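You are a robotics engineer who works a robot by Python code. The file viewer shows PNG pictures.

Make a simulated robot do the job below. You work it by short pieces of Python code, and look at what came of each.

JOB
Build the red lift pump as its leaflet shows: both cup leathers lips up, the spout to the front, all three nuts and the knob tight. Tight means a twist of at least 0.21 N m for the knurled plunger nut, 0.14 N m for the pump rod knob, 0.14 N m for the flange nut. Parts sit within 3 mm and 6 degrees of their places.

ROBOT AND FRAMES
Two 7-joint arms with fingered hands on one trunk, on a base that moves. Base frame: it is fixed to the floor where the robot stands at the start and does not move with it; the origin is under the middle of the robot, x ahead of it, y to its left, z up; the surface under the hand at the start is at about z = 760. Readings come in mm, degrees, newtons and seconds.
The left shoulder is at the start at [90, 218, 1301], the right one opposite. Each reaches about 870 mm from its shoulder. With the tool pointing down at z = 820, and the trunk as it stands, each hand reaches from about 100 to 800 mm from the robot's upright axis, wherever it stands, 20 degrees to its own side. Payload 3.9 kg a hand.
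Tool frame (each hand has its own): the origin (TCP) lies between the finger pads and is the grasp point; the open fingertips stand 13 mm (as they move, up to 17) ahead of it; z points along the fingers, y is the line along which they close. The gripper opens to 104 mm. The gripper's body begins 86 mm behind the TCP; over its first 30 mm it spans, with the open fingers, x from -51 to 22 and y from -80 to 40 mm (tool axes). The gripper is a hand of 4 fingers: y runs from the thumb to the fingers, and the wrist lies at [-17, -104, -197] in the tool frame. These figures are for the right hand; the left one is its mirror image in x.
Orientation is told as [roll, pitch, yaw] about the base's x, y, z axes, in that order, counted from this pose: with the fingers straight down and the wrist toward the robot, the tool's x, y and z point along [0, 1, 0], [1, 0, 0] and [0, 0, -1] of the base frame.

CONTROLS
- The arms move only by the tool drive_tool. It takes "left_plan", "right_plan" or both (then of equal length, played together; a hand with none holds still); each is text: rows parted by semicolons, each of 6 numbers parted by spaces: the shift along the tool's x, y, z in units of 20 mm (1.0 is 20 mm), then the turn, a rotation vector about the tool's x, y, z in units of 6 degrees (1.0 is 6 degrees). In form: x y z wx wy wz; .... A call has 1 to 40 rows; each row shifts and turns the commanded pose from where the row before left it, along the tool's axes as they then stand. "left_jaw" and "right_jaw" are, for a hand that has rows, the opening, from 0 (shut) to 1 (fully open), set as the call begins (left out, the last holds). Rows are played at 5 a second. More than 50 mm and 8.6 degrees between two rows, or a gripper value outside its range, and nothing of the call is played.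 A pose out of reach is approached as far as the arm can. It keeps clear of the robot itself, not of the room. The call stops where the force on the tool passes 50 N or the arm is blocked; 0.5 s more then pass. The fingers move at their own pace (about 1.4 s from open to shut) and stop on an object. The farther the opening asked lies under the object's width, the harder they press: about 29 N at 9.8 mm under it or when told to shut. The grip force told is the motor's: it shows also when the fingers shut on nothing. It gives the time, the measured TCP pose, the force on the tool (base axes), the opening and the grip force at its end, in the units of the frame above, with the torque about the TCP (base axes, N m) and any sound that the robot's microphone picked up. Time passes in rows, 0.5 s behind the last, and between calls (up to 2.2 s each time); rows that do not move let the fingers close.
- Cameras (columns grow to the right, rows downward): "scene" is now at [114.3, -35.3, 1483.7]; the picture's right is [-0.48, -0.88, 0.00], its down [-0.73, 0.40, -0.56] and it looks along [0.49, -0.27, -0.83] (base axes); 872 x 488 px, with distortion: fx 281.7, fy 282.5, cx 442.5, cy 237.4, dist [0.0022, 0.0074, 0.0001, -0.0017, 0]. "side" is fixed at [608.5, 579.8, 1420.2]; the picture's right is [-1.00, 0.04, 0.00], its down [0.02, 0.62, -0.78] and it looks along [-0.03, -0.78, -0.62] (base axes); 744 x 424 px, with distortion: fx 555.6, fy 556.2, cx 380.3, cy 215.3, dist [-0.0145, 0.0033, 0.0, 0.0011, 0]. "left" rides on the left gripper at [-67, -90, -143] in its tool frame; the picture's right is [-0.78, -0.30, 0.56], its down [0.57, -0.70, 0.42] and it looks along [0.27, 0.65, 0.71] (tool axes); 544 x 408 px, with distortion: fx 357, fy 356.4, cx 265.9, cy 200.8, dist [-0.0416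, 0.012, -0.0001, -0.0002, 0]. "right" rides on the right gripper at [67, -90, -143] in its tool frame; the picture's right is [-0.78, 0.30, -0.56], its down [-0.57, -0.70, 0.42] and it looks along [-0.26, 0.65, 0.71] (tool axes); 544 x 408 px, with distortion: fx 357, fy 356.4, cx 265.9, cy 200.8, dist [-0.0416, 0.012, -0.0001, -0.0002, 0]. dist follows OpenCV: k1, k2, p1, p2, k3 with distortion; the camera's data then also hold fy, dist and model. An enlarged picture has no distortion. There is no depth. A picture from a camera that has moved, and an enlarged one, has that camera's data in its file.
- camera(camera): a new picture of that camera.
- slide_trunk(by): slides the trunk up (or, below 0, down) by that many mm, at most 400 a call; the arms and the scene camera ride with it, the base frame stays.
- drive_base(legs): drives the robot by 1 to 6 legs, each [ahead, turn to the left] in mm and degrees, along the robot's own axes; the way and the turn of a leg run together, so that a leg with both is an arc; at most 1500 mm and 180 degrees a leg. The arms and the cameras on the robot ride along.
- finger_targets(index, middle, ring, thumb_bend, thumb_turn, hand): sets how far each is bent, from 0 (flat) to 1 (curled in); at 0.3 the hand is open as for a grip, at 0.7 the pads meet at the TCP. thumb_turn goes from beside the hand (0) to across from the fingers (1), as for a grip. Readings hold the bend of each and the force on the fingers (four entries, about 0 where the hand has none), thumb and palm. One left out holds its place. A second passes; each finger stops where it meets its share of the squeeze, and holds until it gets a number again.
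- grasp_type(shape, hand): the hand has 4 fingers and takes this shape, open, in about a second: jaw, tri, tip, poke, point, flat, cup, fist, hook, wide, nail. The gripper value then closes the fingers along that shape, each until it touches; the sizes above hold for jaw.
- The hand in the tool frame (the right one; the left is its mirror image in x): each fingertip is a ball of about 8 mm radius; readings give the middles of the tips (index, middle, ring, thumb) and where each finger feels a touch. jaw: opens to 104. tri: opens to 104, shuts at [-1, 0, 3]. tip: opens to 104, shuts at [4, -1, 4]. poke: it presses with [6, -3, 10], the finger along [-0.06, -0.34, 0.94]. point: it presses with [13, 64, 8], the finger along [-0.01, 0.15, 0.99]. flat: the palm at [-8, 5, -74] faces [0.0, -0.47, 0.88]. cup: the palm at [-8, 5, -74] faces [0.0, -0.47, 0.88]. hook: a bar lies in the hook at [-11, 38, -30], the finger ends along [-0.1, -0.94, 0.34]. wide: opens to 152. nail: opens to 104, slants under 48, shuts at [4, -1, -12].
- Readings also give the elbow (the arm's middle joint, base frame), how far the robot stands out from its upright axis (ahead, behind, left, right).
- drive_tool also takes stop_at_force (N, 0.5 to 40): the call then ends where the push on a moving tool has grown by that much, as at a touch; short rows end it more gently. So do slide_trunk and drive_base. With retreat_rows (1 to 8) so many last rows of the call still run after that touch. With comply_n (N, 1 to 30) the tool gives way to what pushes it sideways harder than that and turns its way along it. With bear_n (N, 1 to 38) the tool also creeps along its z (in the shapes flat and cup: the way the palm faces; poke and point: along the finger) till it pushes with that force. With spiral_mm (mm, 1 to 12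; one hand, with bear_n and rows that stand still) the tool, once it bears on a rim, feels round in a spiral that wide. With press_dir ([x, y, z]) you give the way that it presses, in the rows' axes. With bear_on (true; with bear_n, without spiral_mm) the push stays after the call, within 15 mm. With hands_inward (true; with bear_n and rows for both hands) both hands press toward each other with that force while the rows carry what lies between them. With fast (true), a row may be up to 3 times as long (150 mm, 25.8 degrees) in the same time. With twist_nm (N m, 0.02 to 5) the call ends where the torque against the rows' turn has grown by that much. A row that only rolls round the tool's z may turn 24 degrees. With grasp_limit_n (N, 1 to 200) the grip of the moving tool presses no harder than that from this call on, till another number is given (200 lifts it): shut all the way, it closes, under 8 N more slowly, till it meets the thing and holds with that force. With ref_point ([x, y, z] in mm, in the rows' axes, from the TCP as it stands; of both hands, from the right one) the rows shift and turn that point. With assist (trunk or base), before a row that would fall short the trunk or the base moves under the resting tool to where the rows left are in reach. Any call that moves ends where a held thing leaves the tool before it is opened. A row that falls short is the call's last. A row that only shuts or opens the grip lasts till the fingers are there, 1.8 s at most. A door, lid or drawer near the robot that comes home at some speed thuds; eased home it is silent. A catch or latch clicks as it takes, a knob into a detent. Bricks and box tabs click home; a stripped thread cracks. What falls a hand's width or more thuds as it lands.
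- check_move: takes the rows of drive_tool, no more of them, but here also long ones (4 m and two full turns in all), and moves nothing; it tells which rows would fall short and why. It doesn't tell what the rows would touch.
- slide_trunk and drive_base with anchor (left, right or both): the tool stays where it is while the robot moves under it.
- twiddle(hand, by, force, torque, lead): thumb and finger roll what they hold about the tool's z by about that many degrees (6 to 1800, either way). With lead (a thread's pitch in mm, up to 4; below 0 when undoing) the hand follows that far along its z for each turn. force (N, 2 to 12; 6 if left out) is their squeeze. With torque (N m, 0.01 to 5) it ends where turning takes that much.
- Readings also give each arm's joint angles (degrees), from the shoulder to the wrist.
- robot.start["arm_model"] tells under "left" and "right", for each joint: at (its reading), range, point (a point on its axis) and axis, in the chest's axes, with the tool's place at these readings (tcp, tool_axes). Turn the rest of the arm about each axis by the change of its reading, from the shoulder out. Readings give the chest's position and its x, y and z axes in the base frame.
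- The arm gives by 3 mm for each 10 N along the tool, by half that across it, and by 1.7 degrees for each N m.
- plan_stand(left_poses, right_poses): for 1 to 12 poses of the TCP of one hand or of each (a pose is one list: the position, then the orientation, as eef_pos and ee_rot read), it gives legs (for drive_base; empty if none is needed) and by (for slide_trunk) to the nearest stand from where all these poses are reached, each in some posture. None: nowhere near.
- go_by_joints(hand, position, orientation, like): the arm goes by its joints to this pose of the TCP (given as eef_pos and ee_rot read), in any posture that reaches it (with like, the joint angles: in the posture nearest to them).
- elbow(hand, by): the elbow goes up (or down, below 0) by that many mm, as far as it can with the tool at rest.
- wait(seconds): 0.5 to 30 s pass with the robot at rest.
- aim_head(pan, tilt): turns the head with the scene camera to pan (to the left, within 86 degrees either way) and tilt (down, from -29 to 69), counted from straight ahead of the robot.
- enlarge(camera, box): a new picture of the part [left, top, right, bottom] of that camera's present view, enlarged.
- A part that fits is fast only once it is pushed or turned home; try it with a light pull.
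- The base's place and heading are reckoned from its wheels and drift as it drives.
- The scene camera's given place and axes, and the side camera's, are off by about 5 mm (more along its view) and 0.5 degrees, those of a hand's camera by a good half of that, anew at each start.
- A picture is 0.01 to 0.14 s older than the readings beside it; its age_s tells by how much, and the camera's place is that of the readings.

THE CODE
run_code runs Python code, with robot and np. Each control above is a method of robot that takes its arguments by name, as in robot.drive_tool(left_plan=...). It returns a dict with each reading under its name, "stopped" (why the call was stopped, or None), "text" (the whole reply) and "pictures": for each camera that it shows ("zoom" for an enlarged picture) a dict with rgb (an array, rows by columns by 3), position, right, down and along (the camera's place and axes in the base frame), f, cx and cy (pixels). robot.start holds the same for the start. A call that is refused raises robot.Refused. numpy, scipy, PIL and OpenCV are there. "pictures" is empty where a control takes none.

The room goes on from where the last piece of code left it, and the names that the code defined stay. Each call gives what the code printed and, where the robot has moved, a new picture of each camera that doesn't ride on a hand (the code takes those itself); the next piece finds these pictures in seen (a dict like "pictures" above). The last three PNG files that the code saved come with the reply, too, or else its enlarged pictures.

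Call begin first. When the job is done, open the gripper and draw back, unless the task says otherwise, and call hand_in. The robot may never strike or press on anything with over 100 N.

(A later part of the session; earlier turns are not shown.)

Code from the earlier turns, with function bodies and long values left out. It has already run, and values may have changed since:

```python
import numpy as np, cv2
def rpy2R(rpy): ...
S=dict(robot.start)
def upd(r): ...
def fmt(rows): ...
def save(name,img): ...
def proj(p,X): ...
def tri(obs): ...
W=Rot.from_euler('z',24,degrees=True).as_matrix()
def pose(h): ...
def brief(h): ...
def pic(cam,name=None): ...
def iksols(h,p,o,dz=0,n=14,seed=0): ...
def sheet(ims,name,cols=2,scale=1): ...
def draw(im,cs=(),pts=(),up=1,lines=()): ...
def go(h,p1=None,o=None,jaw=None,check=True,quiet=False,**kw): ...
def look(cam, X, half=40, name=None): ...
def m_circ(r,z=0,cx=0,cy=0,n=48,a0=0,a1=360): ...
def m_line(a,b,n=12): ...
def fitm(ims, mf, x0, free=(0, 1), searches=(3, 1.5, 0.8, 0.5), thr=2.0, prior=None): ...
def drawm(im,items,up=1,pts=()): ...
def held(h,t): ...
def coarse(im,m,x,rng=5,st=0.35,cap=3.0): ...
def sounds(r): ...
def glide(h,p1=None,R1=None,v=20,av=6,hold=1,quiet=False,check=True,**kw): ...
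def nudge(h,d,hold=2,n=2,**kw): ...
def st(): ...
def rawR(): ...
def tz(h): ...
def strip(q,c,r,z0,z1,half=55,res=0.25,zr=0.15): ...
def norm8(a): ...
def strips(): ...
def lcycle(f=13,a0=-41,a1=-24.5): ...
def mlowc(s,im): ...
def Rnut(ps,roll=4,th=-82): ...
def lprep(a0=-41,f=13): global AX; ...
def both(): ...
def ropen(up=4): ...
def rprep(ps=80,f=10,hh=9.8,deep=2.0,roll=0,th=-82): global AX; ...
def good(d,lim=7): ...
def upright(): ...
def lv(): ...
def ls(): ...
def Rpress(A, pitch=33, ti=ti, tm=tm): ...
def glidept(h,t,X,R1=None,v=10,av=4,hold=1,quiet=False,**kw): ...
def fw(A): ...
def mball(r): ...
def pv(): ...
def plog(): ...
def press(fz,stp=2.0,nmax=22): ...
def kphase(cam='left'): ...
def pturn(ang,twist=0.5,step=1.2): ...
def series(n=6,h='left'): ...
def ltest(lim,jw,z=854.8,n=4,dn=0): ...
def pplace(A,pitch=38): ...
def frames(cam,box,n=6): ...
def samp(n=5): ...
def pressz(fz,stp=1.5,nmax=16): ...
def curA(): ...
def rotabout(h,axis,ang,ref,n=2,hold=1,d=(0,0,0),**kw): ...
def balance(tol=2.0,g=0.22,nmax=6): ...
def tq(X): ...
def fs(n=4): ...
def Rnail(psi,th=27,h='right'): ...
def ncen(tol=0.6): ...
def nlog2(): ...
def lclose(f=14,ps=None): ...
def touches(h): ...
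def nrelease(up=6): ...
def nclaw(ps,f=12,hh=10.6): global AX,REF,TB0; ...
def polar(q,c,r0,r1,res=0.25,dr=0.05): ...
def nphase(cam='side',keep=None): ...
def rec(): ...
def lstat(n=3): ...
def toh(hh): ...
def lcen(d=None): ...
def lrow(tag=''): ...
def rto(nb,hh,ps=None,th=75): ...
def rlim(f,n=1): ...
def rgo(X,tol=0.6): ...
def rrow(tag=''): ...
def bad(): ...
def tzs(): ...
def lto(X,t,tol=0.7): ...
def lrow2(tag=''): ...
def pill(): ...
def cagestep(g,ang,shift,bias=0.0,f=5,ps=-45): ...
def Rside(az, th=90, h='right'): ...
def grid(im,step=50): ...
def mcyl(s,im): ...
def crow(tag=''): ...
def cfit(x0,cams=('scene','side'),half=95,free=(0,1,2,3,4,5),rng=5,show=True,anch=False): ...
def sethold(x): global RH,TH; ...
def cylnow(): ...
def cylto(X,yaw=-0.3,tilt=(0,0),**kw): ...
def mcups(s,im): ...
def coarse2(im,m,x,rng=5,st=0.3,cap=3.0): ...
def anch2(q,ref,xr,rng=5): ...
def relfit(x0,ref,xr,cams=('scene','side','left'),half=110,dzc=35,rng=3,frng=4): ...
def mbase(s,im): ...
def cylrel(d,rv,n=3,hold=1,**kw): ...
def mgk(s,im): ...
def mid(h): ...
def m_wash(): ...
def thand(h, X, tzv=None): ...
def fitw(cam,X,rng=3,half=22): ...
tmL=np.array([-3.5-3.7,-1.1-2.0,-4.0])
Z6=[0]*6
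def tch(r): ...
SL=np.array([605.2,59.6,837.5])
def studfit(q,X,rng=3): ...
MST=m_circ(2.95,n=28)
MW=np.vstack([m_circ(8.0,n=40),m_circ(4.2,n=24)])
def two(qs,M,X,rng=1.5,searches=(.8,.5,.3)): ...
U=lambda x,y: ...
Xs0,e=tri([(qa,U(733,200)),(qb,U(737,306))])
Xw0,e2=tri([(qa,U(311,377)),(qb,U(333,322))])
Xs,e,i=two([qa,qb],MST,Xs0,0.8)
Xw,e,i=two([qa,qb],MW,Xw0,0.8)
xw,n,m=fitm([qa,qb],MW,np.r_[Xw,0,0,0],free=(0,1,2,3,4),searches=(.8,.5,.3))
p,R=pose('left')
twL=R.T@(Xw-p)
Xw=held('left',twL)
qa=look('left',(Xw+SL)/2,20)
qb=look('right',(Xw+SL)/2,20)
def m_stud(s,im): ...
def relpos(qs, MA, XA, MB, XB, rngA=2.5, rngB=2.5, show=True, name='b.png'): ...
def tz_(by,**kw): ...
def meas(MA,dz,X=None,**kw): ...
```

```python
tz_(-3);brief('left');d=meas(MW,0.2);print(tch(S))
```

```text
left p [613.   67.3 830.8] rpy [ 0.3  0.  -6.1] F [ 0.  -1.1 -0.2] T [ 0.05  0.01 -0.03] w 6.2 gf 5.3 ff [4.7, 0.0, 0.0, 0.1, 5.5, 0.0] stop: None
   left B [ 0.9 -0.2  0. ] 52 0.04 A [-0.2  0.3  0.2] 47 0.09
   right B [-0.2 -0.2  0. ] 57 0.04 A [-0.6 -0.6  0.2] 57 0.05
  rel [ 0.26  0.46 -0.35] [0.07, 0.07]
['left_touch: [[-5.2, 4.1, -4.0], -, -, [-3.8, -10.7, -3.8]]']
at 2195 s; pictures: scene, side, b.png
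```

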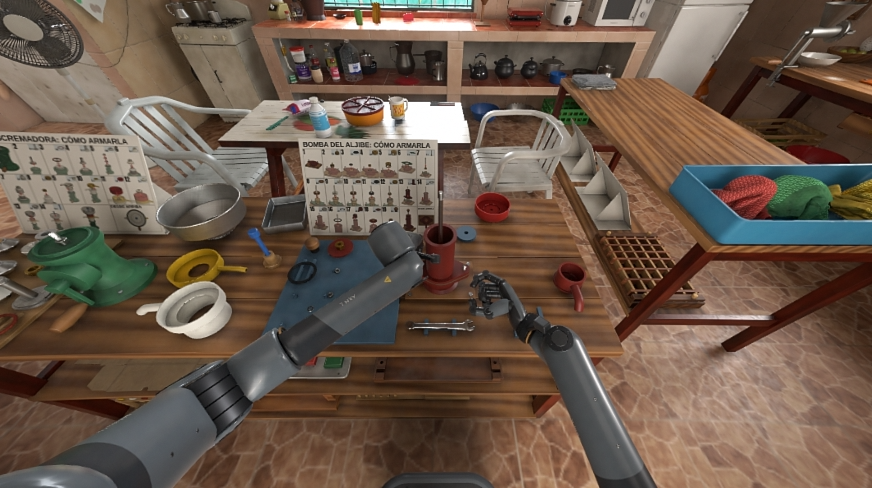

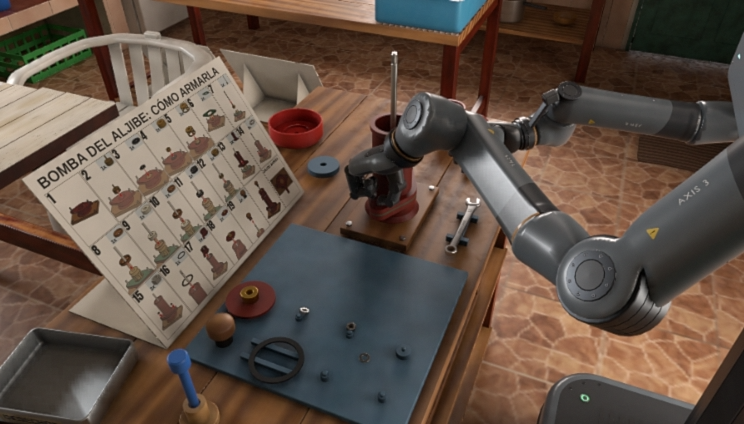

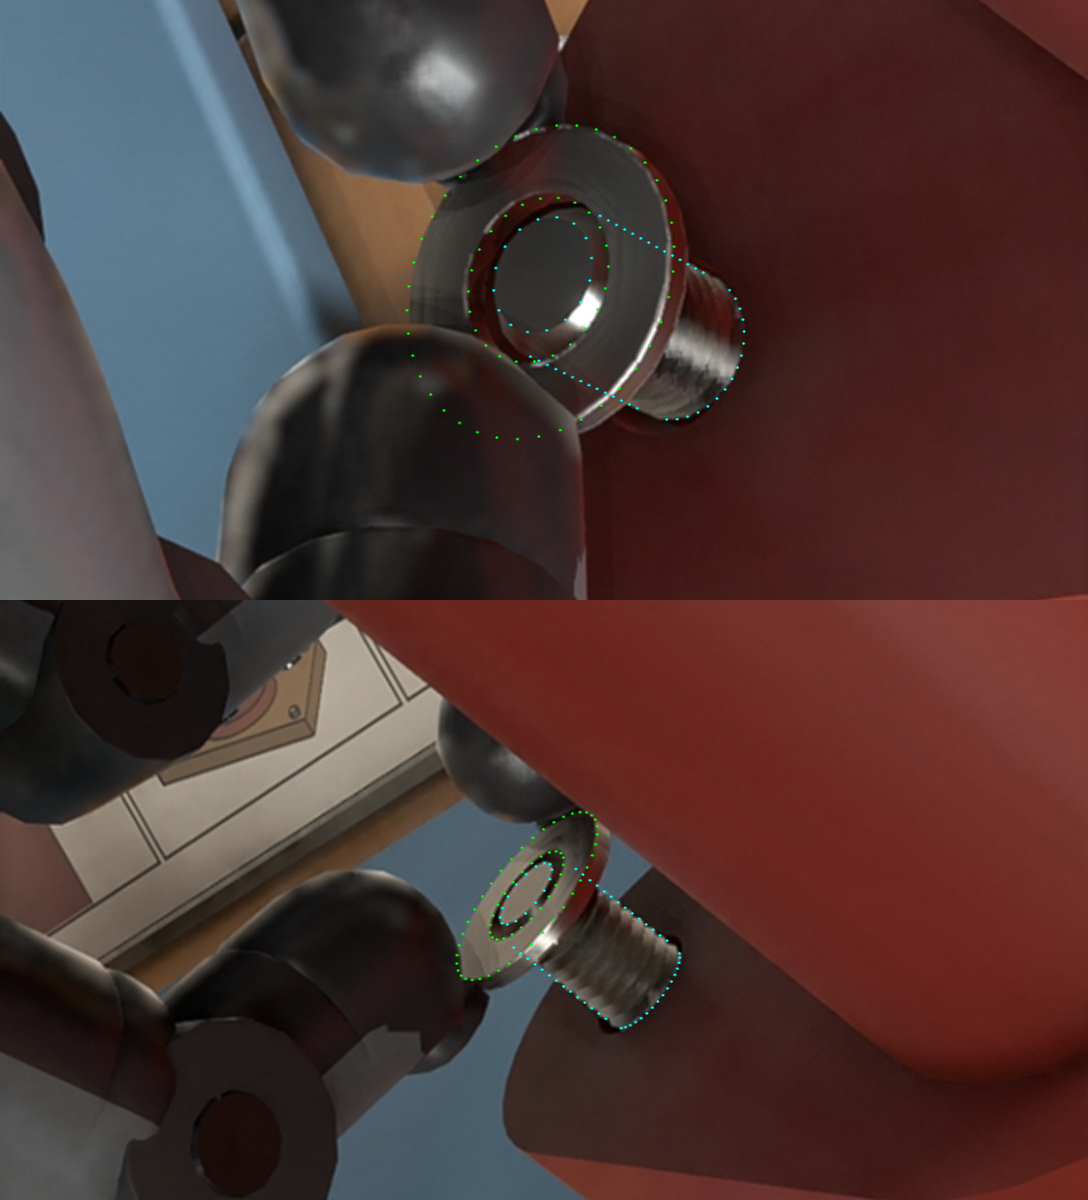

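```python
tz_(-4);brief('left');print(tch(S))
a=look('right',Xs+[0,0,-5],20)
r=go('left',jaw=0.25,check=False,hold=3);sounds(r)
b=look('right',Xs+[0,0,-5],20);c=look('left',Xs+[0,0,-5],20)
sheet([a['rgb'],b['rgb'],c['rgb']],'a.png',2)
```

```text
left p [612.6  66.8 828.6] rpy [ 0.3 -0.1 -6.1] F [-0.4  0.1 -0.3] T [0.   0.02 0.  ] w 6.2 gf 5.1 ff [5.0, 0.1, 0.0, 0.0, 5.2, 0.0] stop: None
['left_touch: [[-6.3, 4.1, -3.8], -, -, [-4.3, -11.2, -3.7]]']
left p [612.7  66.8 828.4] rpy [ 0.3 -0.1 -6.1] F [-0.5 -0.2  0. ] T [0.05 0.   0.01] w 26.3 gf 0.1 ff [0.0, 0.1, 0.0, 0.0, 0.1, 0.1] stop: None
at 2197 s; pictures: scene, side, a.png
```

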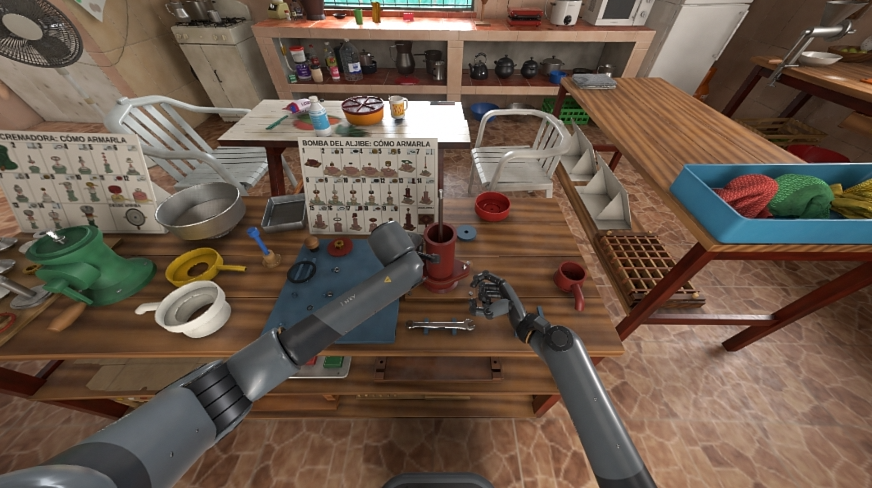

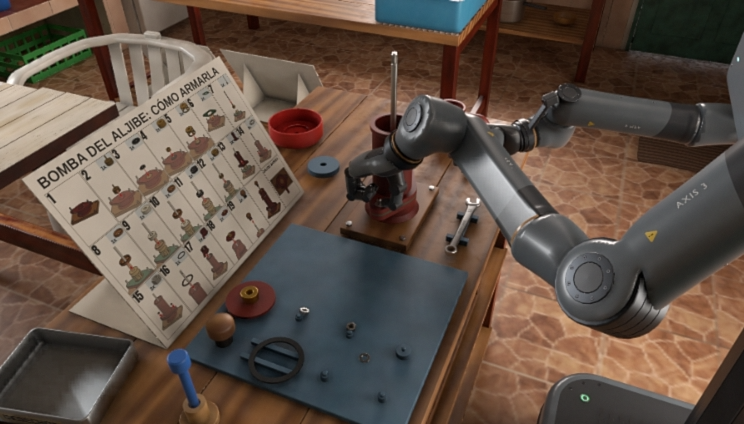

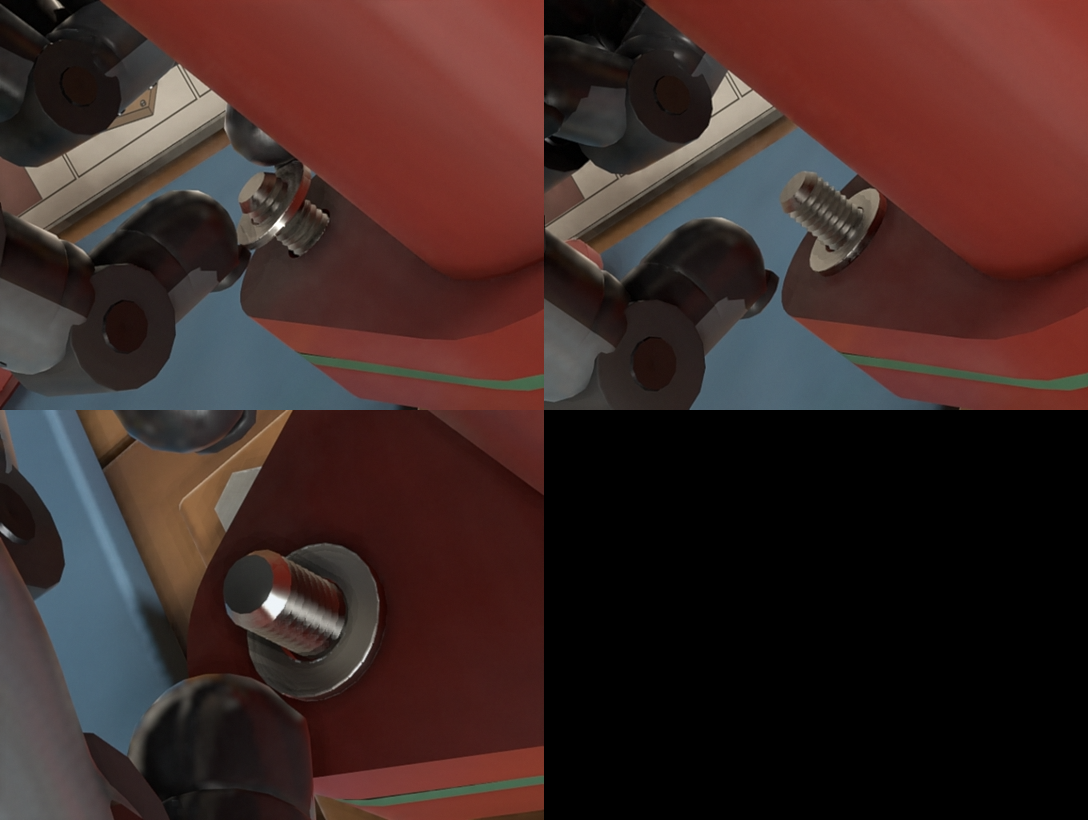

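```python
nudge('left',[0,0,20],n=3,hold=0,stop_at_force=4);nudge('left',[0,40,10],n=4,hold=0,stop_at_force=4)
tz_(12)
glide('left',[540,300,930],[0,0,-10],v=25)
glide('left',[450,520,1000],[0,0,10],v=25)
print(S['left_joint angles'],W@np.array(S['left_elbow']))
w2=np.array([515.1,332.8,772.1])
x,n,m,im,q=fitw('side',w2);print(x,n,m);w2=x.copy()
for pp,o in [([500,-70,930],[0,0,20]),([480,100,900],[0,0,35]),([515,333,800],[0,0,50]),([515,333,766],[0,0,50]),([515,333,766],[0,0,40]),([515,333,766],[0,0,60]),([609,-73,835],[0,0,6])]:
    s=iksols('right',pp,o);print(pp,o,[(a[0].round(0).tolist(),round(a[1])) for a in s[:3]])
print(S['right_joint angles'])
```

```text
left p [539.3 299.9 931.1] rpy [ 0.  -0.3 -9.8] F [-0.1  0.2  0. ] T [-0.02 -0.01 -0.02] w 26.4 gf 0.1 ff [0.0, 0.0, 0.0, 0.0, 0.0, 0.1] stop: None
left p [450.8 520.7 999. ] rpy [-0.2  0.3  9.9] F [-0.3  0.6 -0.1] T [ 0.02 -0.02 -0.02] w 26.4 gf 0.1 ff [0.0, 0.0, 0.0, 0.0, 0.0, 0.1] stop: None
[-24.0, 61.8, 26.9, 119.8, 57.7, -68.3, 19.1] [   5.7   483.09 1114.9 ]
[515.22 333.88 772.1 ] 21 0.17
[500, -70, 930] [0, 0, 20] [([76.0, 65.0, -85.0, 116.0, -128.0, 51.0, -117.0], 28), ([20.0, 38.0, -43.0, 126.0, 19.0, -80.0, 42.0], 18)]
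[480, 100, 900] [0, 0, 35] [([91.0, 34.0, -98.0, 99.0, -126.0, 45.0, -111.0], 38), ([38.0, 23.0, -64.0, 111.0, 18.0, -74.0, 47.0], 33)]
[515, 333, 800] [0, 0, 50] []
[515, 333, 766] [0, 0, 50] []
[515, 333, 766] [0, 0, 40] []
[515, 333, 766] [0, 0, 60] []
[609, -73, 835] [0, 0, 6] [([26.0, 23.0, -43.0, 93.0, 8.0, -68.0, 46.0], 46), ([78.0, 45.0, -97.0, 84.0, -130.0, 43.0, -106.0], 34)]
[-16.2, 12.9, -12.2, 112.4, 77.0, -31.7, 15.6]
at 2208 s; pictures: scene, side, 3829_zoom.png
```

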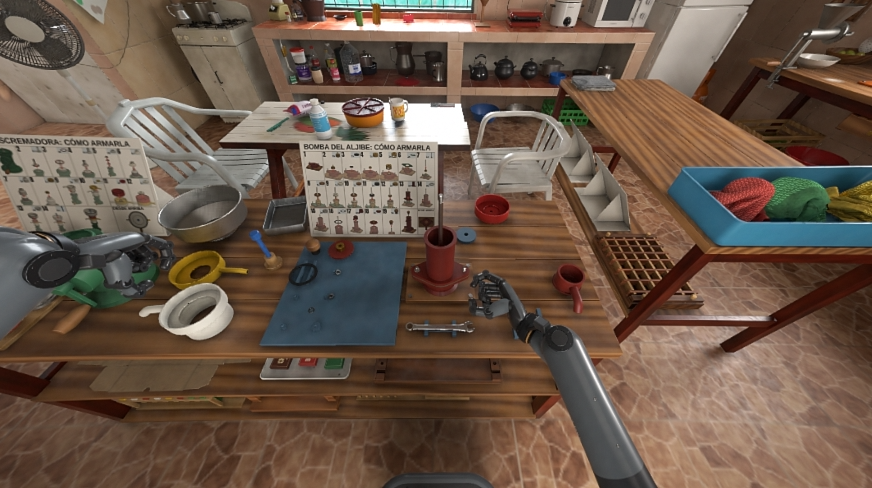

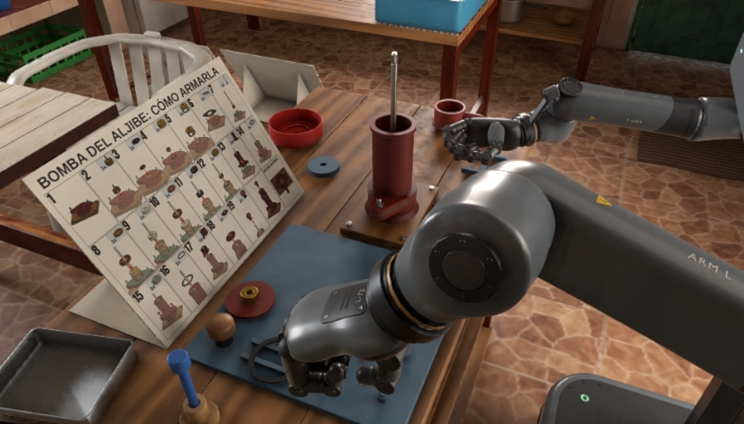

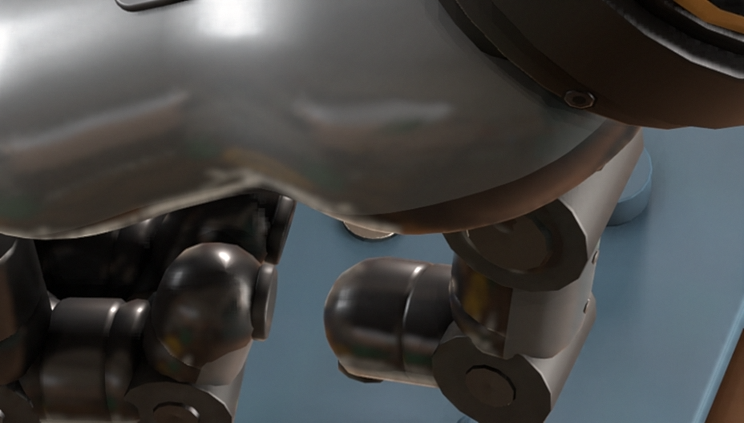

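```python
w2=np.array([515.1,332.8,772.1])
for dz in (-60,-120,-180):
  for pp,o in [([515,333,766],[0,0,50]),([555,291,766],[0,0,20]),([555,291,766],[0,0,50])]:
    s=iksols('right',pp,o,dz=dz);print(dz,pp,o,[(a[0].round(0).tolist(),round(a[1])) for a in s[:2]])
for pp,o in [([520,170,766],[0,0,30]),([520,170,766],[0,0,10]),([520,200,766],[0,0,30])]:
    s=iksols('right',pp,o);print(pp,o,[(a[0].round(0).tolist(),round(a[1])) for a in s[:2]])
save('a.png',pic('scene')['rgb'])
```

```text
-60 [515, 333, 766] [0, 0, 50] [([69.0, -21.0, -85.0, 37.0, 48.0, -39.0, 38.0], 2)]
-60 [555, 291, 766] [0, 0, 20] [([69.0, -21.0, -86.0, 35.0, 34.0, -51.0, 71.0], 2)]
-60 [555, 291, 766] [0, 0, 50] [([67.0, -14.0, -80.0, 42.0, 48.0, -39.0, 31.0], 9)]
-120 [515, 333, 766] [0, 0, 50] [([74.0, -13.0, -81.0, 52.0, 47.0, -47.0, 42.0], 10), ([86.0, -14.0, -90.0, 29.0, -94.0, 37.0, -165.0], 7)]
-120 [555, 291, 766] [0, 0, 20] [([72.0, -13.0, -81.0, 50.0, 34.0, -61.0, 72.0], 10), ([92.0, -14.0, -96.0, 30.0, -106.0, 47.0, -124.0], 9)]
-120 [555, 291, 766] [0, 0, 50] [([72.0, -6.0, -78.0, 55.0, 48.0, -47.0, 35.0], 17), ([84.0, -7.0, -88.0, 33.0, -92.0, 37.0, -171.0], 1)]
-180 [515, 333, 766] [0, 0, 50] [([81.0, -8.0, -79.0, 61.0, 52.0, -52.0, 44.0], 15), ([94.0, -8.0, -89.0, 38.0, -92.0, 41.0, -160.0], 12)]
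-180 [555, 291, 766] [0, 0, 20] [([79.0, -8.0, -79.0, 59.0, 40.0, -66.0, 73.0], 15), ([99.0, -8.0, -95.0, 39.0, -102.0, 51.0, -122.0], 15)]
-180 [555, 291, 766] [0, 0, 50] [([78.0, -2.0, -76.0, 63.0, 53.0, -52.0, 38.0], 21), ([91.0, -2.0, -87.0, 41.0, -91.0, 41.0, -167.0], 5)]
[520, 170, 766] [0, 0, 30] [([82.0, 6.0, -107.0, 61.0, -127.0, 35.0, -108.0], 29), ([39.0, 4.0, -71.0, 72.0, 9.0, -55.0, 54.0], 27)]
[520, 170, 766] [0, 0, 10] [([84.0, -0.0, -108.0, 58.0, -127.0, 48.0, -88.0], 23), ([38.0, -2.0, -71.0, 67.0, -1.0, -66.0, 73.0], 21)]
[520, 200, 766] [0, 0, 30] [([82.0, 0.0, -106.0, 53.0, -123.0, 35.0, -111.0], 23), ([43.0, -0.0, -74.0, 65.0, 10.0, -54.0, 57.0], 23)]
at 2208 s; pictures: a.png
```

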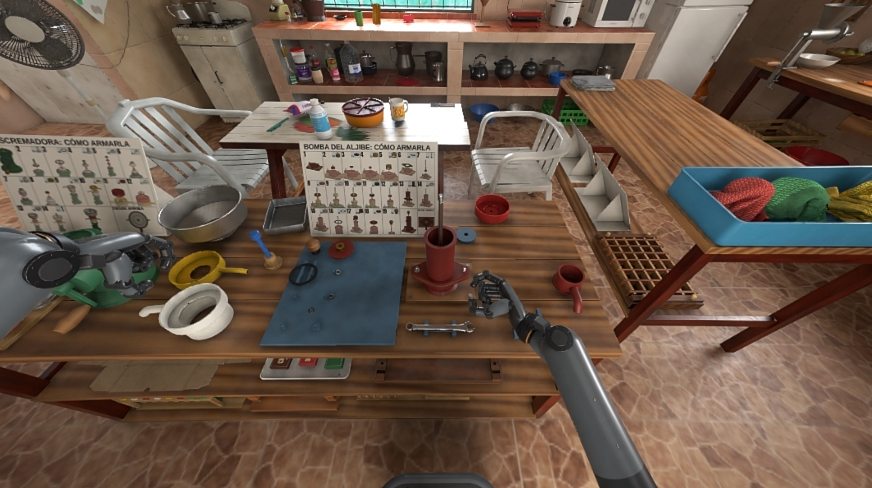

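```python
TM={'left':tmL,'right':np.array([3.8,-1.1,-4.0])}
def lateral(h,t):
    T=np.array(S[h+'_fingertips']);a,b=T[3,:2],T[0,:2];e=(b-a)/np.linalg.norm(b-a);d=t[:2]-(a+b)/2
    return d@np.array([e[1],-e[0]]),d@e
def nailset(h,X,R,fit,top=1.6,jaw=0.25,z0=770.5):
    go(h,jaw=jaw,check=False,hold=3,quiet=True)
    X=np.array(X,float);G=np.array([X[0],X[1],z0])
    glidept(h,TM[h],G+[0,0,45],R,v=25,av=4,quiet=True)
    glidept(h,TM[h],G+[0,0,16],R,v=10,stop_at_force=2,quiet=True)
    x,n,m,im,q=fit(h,X);print('  cam',x.round(1),n,m)
    p,Rr=pose(h);e=x[:2]-held(h,TM[h])[:2]
    nudge(h,[e[0],e[1],z0+5-held(h,TM[h])[2]],n=4,hold=1,stop_at_force=2)
    r=upd(robot.drive_tool(**{h+'_plan':fmt([Z6]*10)},bear_n=3));print('  ',tch(r),S[h+'_finger forces'])
    x,n,m,im,q=fit(h,X);t=thand(h,x,-4.0-top);print('  cam',x.round(1),n,m,'tool',t.round(1),'across, along',np.round(lateral(h,t),1))
    return x,im
def nailshut(h,f=5):
    r=upd(robot.drive_tool(**{h+'_plan':fmt([Z6]*3),h+'_jaw':0.0},grasp_limit_n=f,bear_n=3));brief(h);print('  ',tch(r),S[h+'_fingertips']);sounds(r)
glide('left',[520,345,880],[0,0,3],v=25)
x,im=nailset('left',w2,rpy2R([0,0,3]),fitw)
b=look('side',w2,22);sheet([im,b['rgb']],'a.png',2)
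```

```text
left p [521.3 345.4 878.4] rpy [ 0.2 -0.2  3. ] F [ 0.7 -0.3  0. ] T [ 0.   -0.03  0.  ] w 26.4 gf 0.1 ff [0.0, 0.0, 0.0, 0.0, 0.1, 0.1] stop: None
  cam [515.8 333.9 772.1] 63 0.06
   ['left_touch: [[-12.4, 15.3, -4.1], -, -, [-5.6, -16.9, -3.7]]'] [2.5, 0.0, 0.0, 0.0, 1.6, 0.0]
  cam [515.1 333.1 772.1] 62 0.04 tool [-3.8 -1.1 -5.6] across, along [ 0.7 -0.2]
at 2219 s; pictures: scene, side, a.png
```

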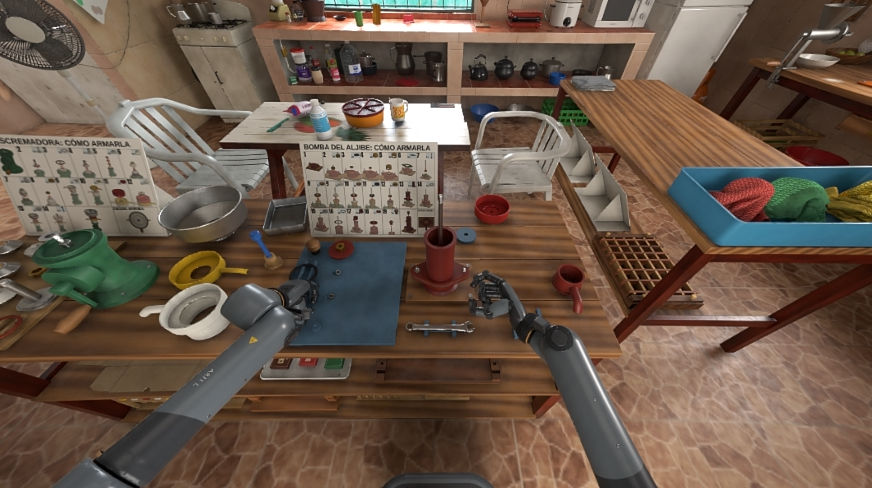

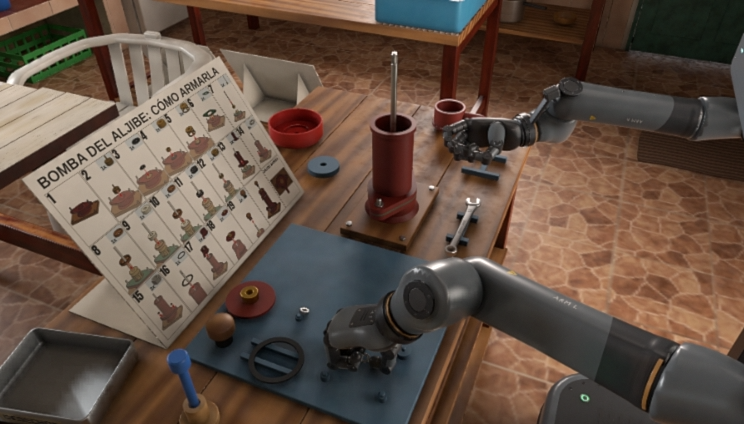

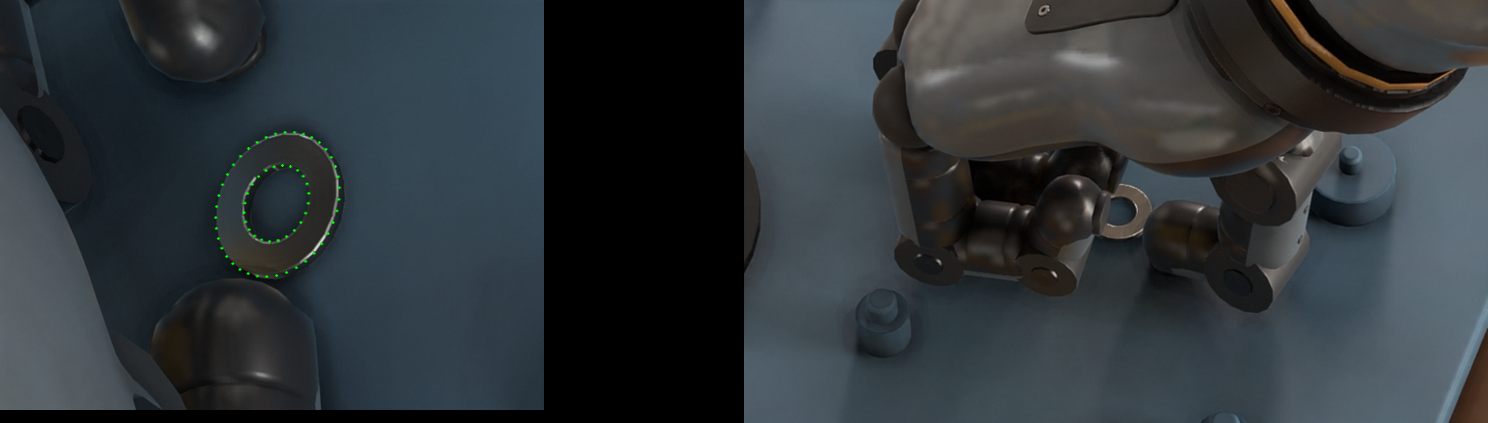

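```python
nailshut('left')
r=upd(robot.drive_tool(left_plan=fmt([[0,0,-0.4,0,0,0]]*1+[Z6])));print(tch(r),S['left_finger forces'])
a=look('left',held('left',twL),22)
if min(S['left_finger forces'][0],S['left_finger forces'][4])>3:
    upd(robot.drive_tool(left_plan=fmt([[0,0,-0.4,0,0,0]]*3)))
    glidept('left',twL,[520,165,800],rpy2R([0,0,0]),v=14)
    glidept('left',twL,[520,165,777],v=8,stop_at_force=2)
    r=upd(robot.drive_tool(left_plan=fmt([[0,0,0.05,0,0,0]]*9),stop_at_force=1.5));brief('left');print(tch(r))
b=look('left',held('left',twL),22)
sheet([a['rgb'],b['rgb']],'a.png',2)
```

```text
left p [518.9 341.2 766.2] rpy [ 0.1 -0.2  3. ] F [ 1.2 -0.1  3.9] T [-0.02 -0.01  0.  ] w 7.9 gf 5.0 ff [4.2, 0.1, 0.0, 0.0, 5.2, 0.0] stop: None
   ['left_touch: [[-9.4, 4.2, -3.9], -, -, [-5.1, -12.3, -4.1]]'] [[-7.8, 8.9, -10.9], [10.7, -3.3, -45.5], [29.2, -6.8, -54.2], [-0.1, -15.2, -12.9]]
['left_touch: [[-10.5, 3.9, -4.0], -, -, [-5.1, -11.9, -4.0]]'] [4.7, 0.0, 0.1, 0.0, 4.7, 0.0]
  at [519.6 164.  800.8] F [ 0.2 -0.1 -0.4] [4.2, 30.6, -35.0, 107.9, 1.9, -64.7, 45.4] 
  at [522.  163.6 777.1] F [-0.5  0.8  0.1] [3.7, 29.7, -35.7, 104.0, 0.5, -60.9, 45.9] 
left p [526.5 175.5 766. ] rpy [-0.1  0.   0.2] F [0.  0.7 0.1] T [0.01 0.02 0.03] w 7.0 gf 5.5 ff [6.0, 0.0, 0.0, 0.1, 5.7, 0.0] stop: stopped in row 9 (left hand): the force on the tool changed by as much as was asked; the commanded pose now lies on the row's line, as far along as the tool got
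['left_touch: [[-9.5, 4.2, -3.5], -, -, [-5.1, -11.2, -3.7]]']
at 2229 s; pictures: scene, side, a.png
```

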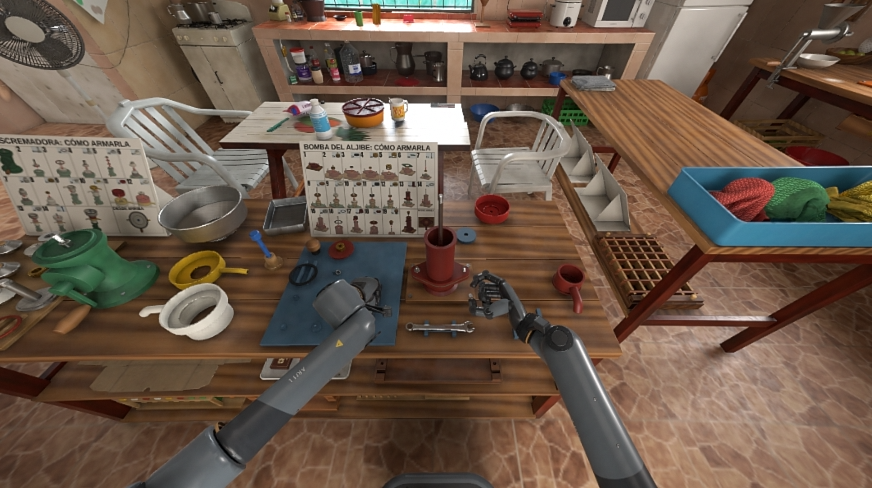

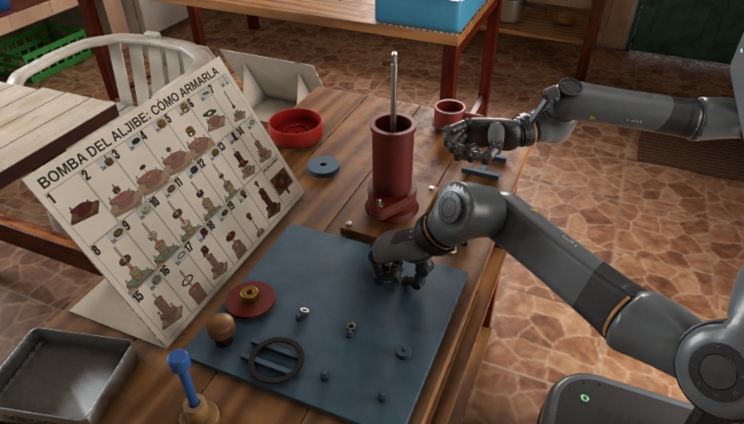

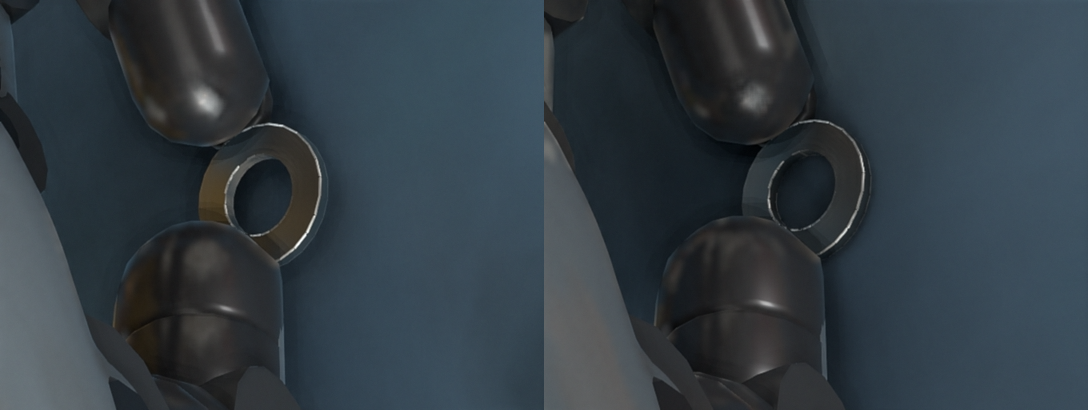

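```python
go('left',jaw=0.25,check=False,hold=3,quiet=True)
nudge('left',[0,0,25],n=3,hold=0)
x,n,m,im,q=fitw('left',[520,164,772.1],5);print(x,n,m);w2=x.copy()
glide('left',[560,300,860],[0,0,-5],v=25)
def m_hex(af=13,z=0,n=6):
    r=af/2/np.cos(np.pi/6);o=[]
    for k in range(6):
        a,b=np.radians(60*k+30),np.radians(60*k+90);A=np.array([r*np.cos(a),r*np.sin(a),z]);B=np.array([r*np.cos(b),r*np.sin(b),z])
        o.append(m_line(A+(B-A)*0.15,A+(B-A)*0.85,n))
    return np.vstack(o)
N1=np.array([633.5,292,777.]);N2=np.array([555,291.5,777.])
qs=[look('left',N1,14),look('left',N2,14),look('side',N1,10),look('side',N2,10)]
L=look('scene',[790,330,790],40)
sheet([q['rgb'] for q in qs],'a.png',2)
save('b.png',L['rgb'])
```

```text
[522.61 166.56 772.1 ] 64 0.03
left p [562.7 300.1 860.2] rpy [-0.2 -0.3 -5.3] F [ 0.1 -0.2 -0.4] T [ 0.   -0.01 -0.01] w 27.4 gf 0.0 ff [0.1, 0.1, 0.1, 0.0, 0.0, 0.1] stop: None
at 2234 s; pictures: scene, side, a.png, b.png
```

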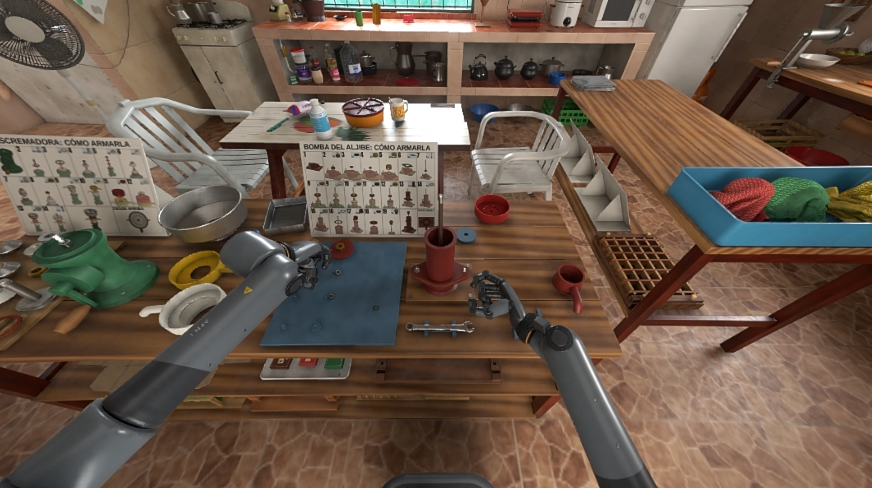

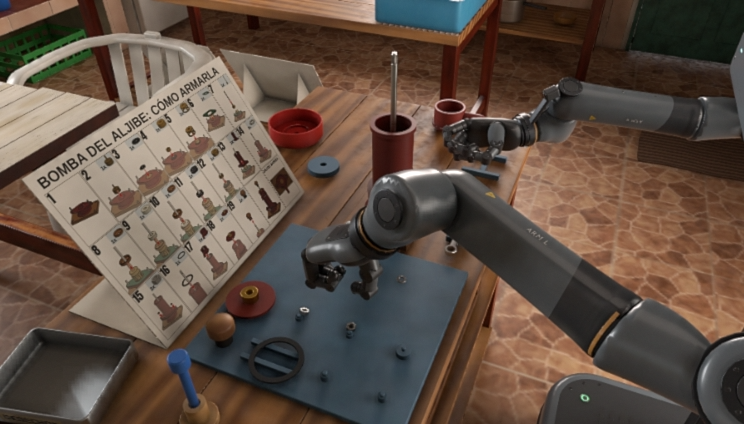

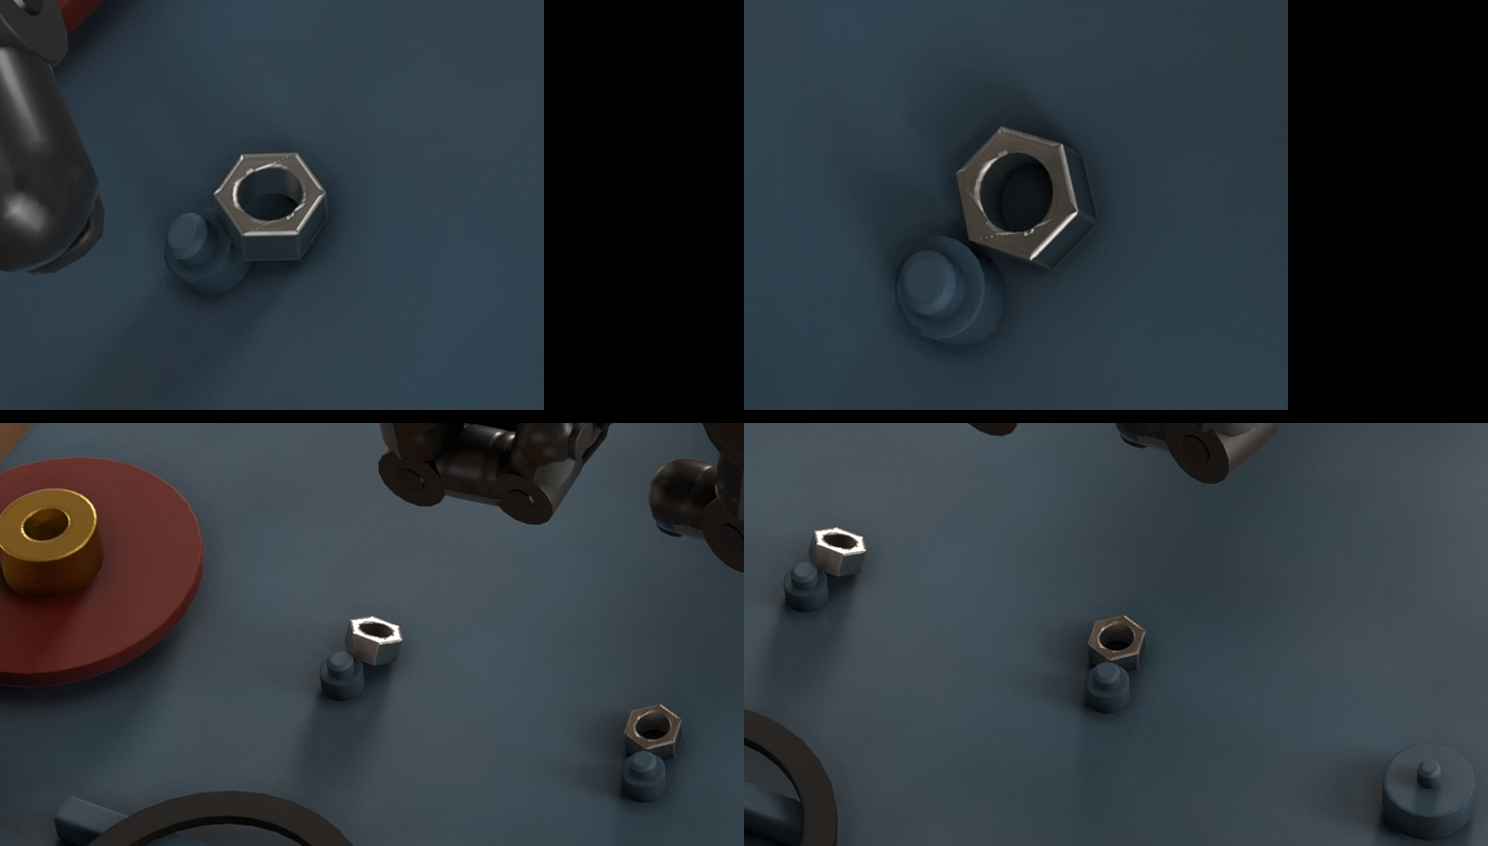

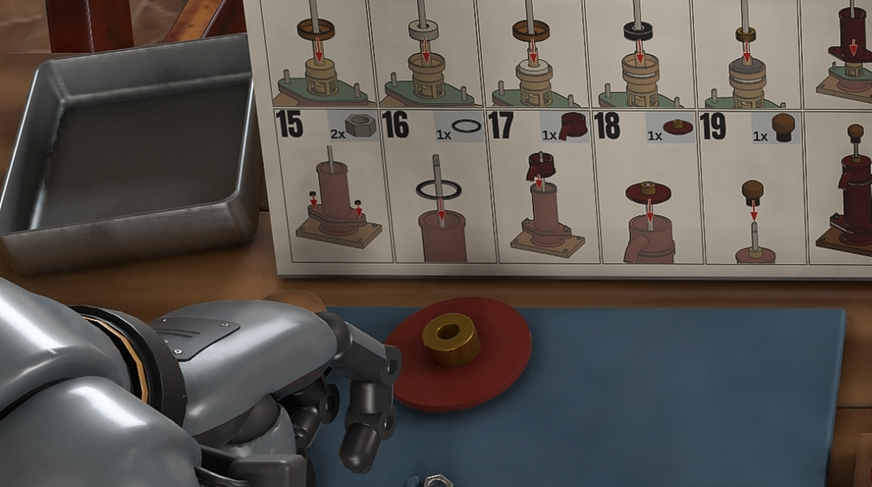

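```python
MH=np.vstack([m_hex(12.6),m_circ(4.1,n=20)])
def hexfit(qs,X,free=(0,1,2,3,4,5),tilts=((0,0),),yaws=range(0,60,10)):
    best=None
    for t in tilts:
      for yw in yaws:
        x=np.r_[X,t[0],t[1],yw]
        x,n,m=fitm(qs,MH,x,free=free,searches=(1.6,1.0,.6,.4))
        if best is None or n>best[1]: best=(x,n,m)
    return best
qs1=[qs[0],qs[2],look('scene',N1,10)];qs2=[qs[1],qs[3],look('scene',N2,10)]
X1,e=tri([(qs[0],[270,193]),(qs[2],[376,630-423])]);X2,e2=tri([(qs[1],[1017-744,192]),(qs[3],[1117-744,636-423])]);print(X1,e,X2,e2)
x1,n,m=hexfit(qs1,X1,tilts=((0,0),(20,0)));print(x1,n,m)
x2,n,m=hexfit(qs2,X2);print(x2,n,m)
def crop(q,im,X,up,h=110):
    u=(proj(q,X)*up).astype(int);u=np.clip(u,[h*up//1,h*up//1],[im.shape[1]-h*up,im.shape[0]-h*up]);return im[u[1]-h*up:u[1]+h*up,u[0]-h*up:u[0]+h*up]
sheet([crop(q,drawm(q,[(MH,x1)],2),x1[:3],2) for q in qs1]+[crop(q,drawm(q,[(MH,x2)],2),x2[:3],2) for q in qs2],'a.png',3)
```

```text
[632.63 290.9  778.37] [0.09, 0.09] [554.44 290.87 776.32] [0.15, 0.15]
[632.45 291.05 778.59  22.39 -14.57  33.19] 102 0.14
[554.43 291.23 776.44  -4.2   -2.23   9.1 ] 95 0.11
at 2234 s; pictures: a.png
```

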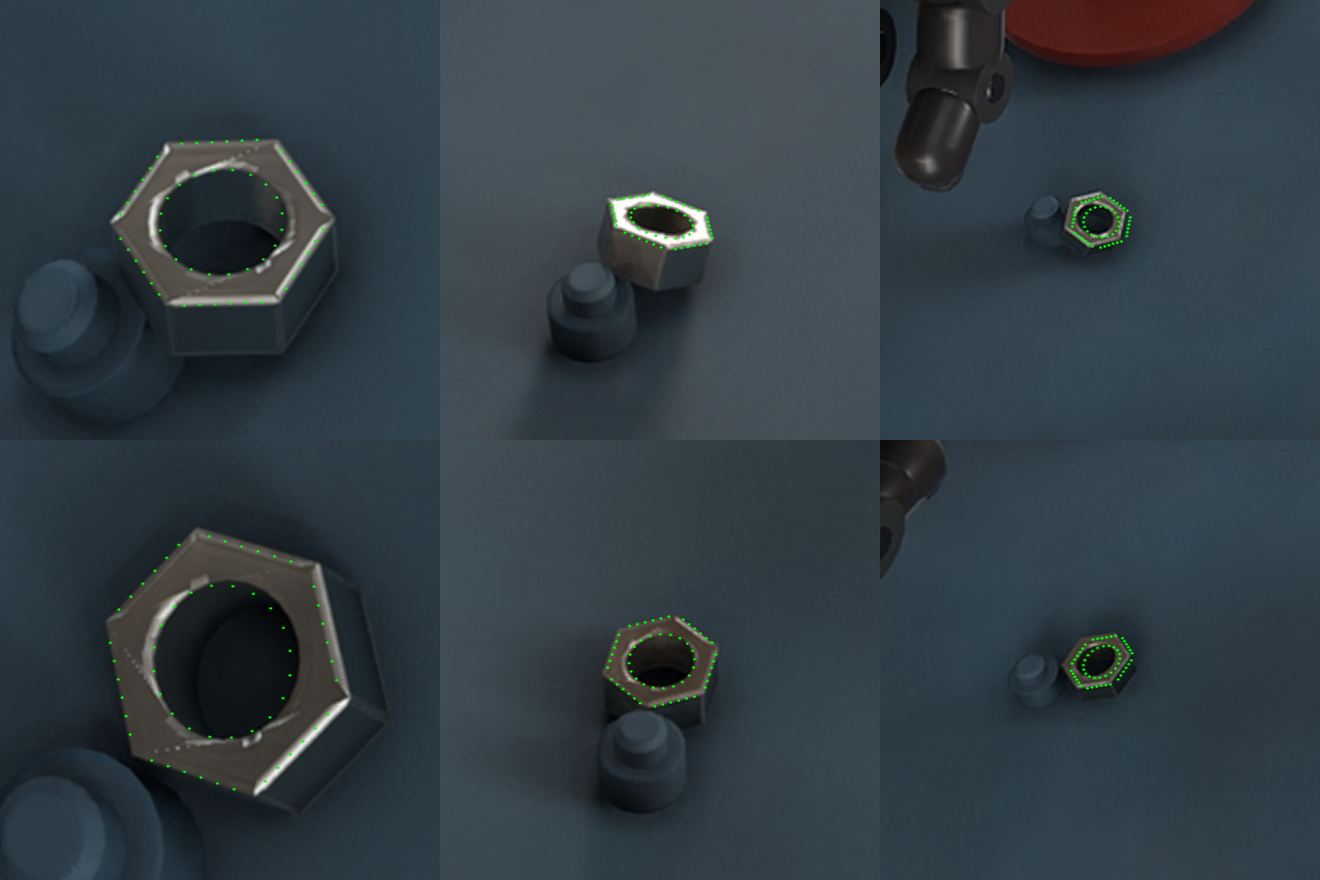

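```python
NY={'y':9.}
def fitn(cam,X,rng=3,half=22):
    q=look(cam,X,half);x0=coarse(q,MH,np.r_[X,0,0,NY['y']],rng)
    x,n,m=fitm([q],MH,x0,free=(0,1,5),searches=(1.2,.7,.4));NY['fit']=x[5];return x[:3],n,m,drawm(q,[(MH,x)]),q
N2=np.array([554.4,291.0,776.8])
print([(a[0].round(0).tolist(),round(a[1])) for a in iksols('left',[555,297,766],[0,0,25])[:2]])
x,im=nailset('left',N2,rpy2R([0,0,25]),fitn,top=6.3,jaw=0.23);print(NY,S['left_joint angles'])
b=look('side',N2,22);sheet([im,b['rgb']],'a.png',2)
```

```text
[([4.0, 28.0, -24.0, 95.0, -3.0, -64.0, 57.0], 49), ([51.0, 66.0, -81.0, 91.0, -147.0, 51.0, -90.0], 17)]
  cam [555.6 292.3 776.8] 26 0.23
   ['left_touch: [[-10.2, 17.8, -4.8], -, -, [-5.8, -16.4, -4.1]]'] [1.2, 0.0, 0.1, 0.0, 1.5, 0.1]
  cam [555.  291.9 776.8] 34 0.07 tool [ -4.1  -2.2 -10.3] across, along [ 0.6 -0.7]
{'y': 9.0, 'fit': np.float64(10.431595014813453)} [4.2, 30.2, -25.0, 95.0, -2.0, -64.0, 59.1]
at 2243 s; pictures: scene, side, a.png
```

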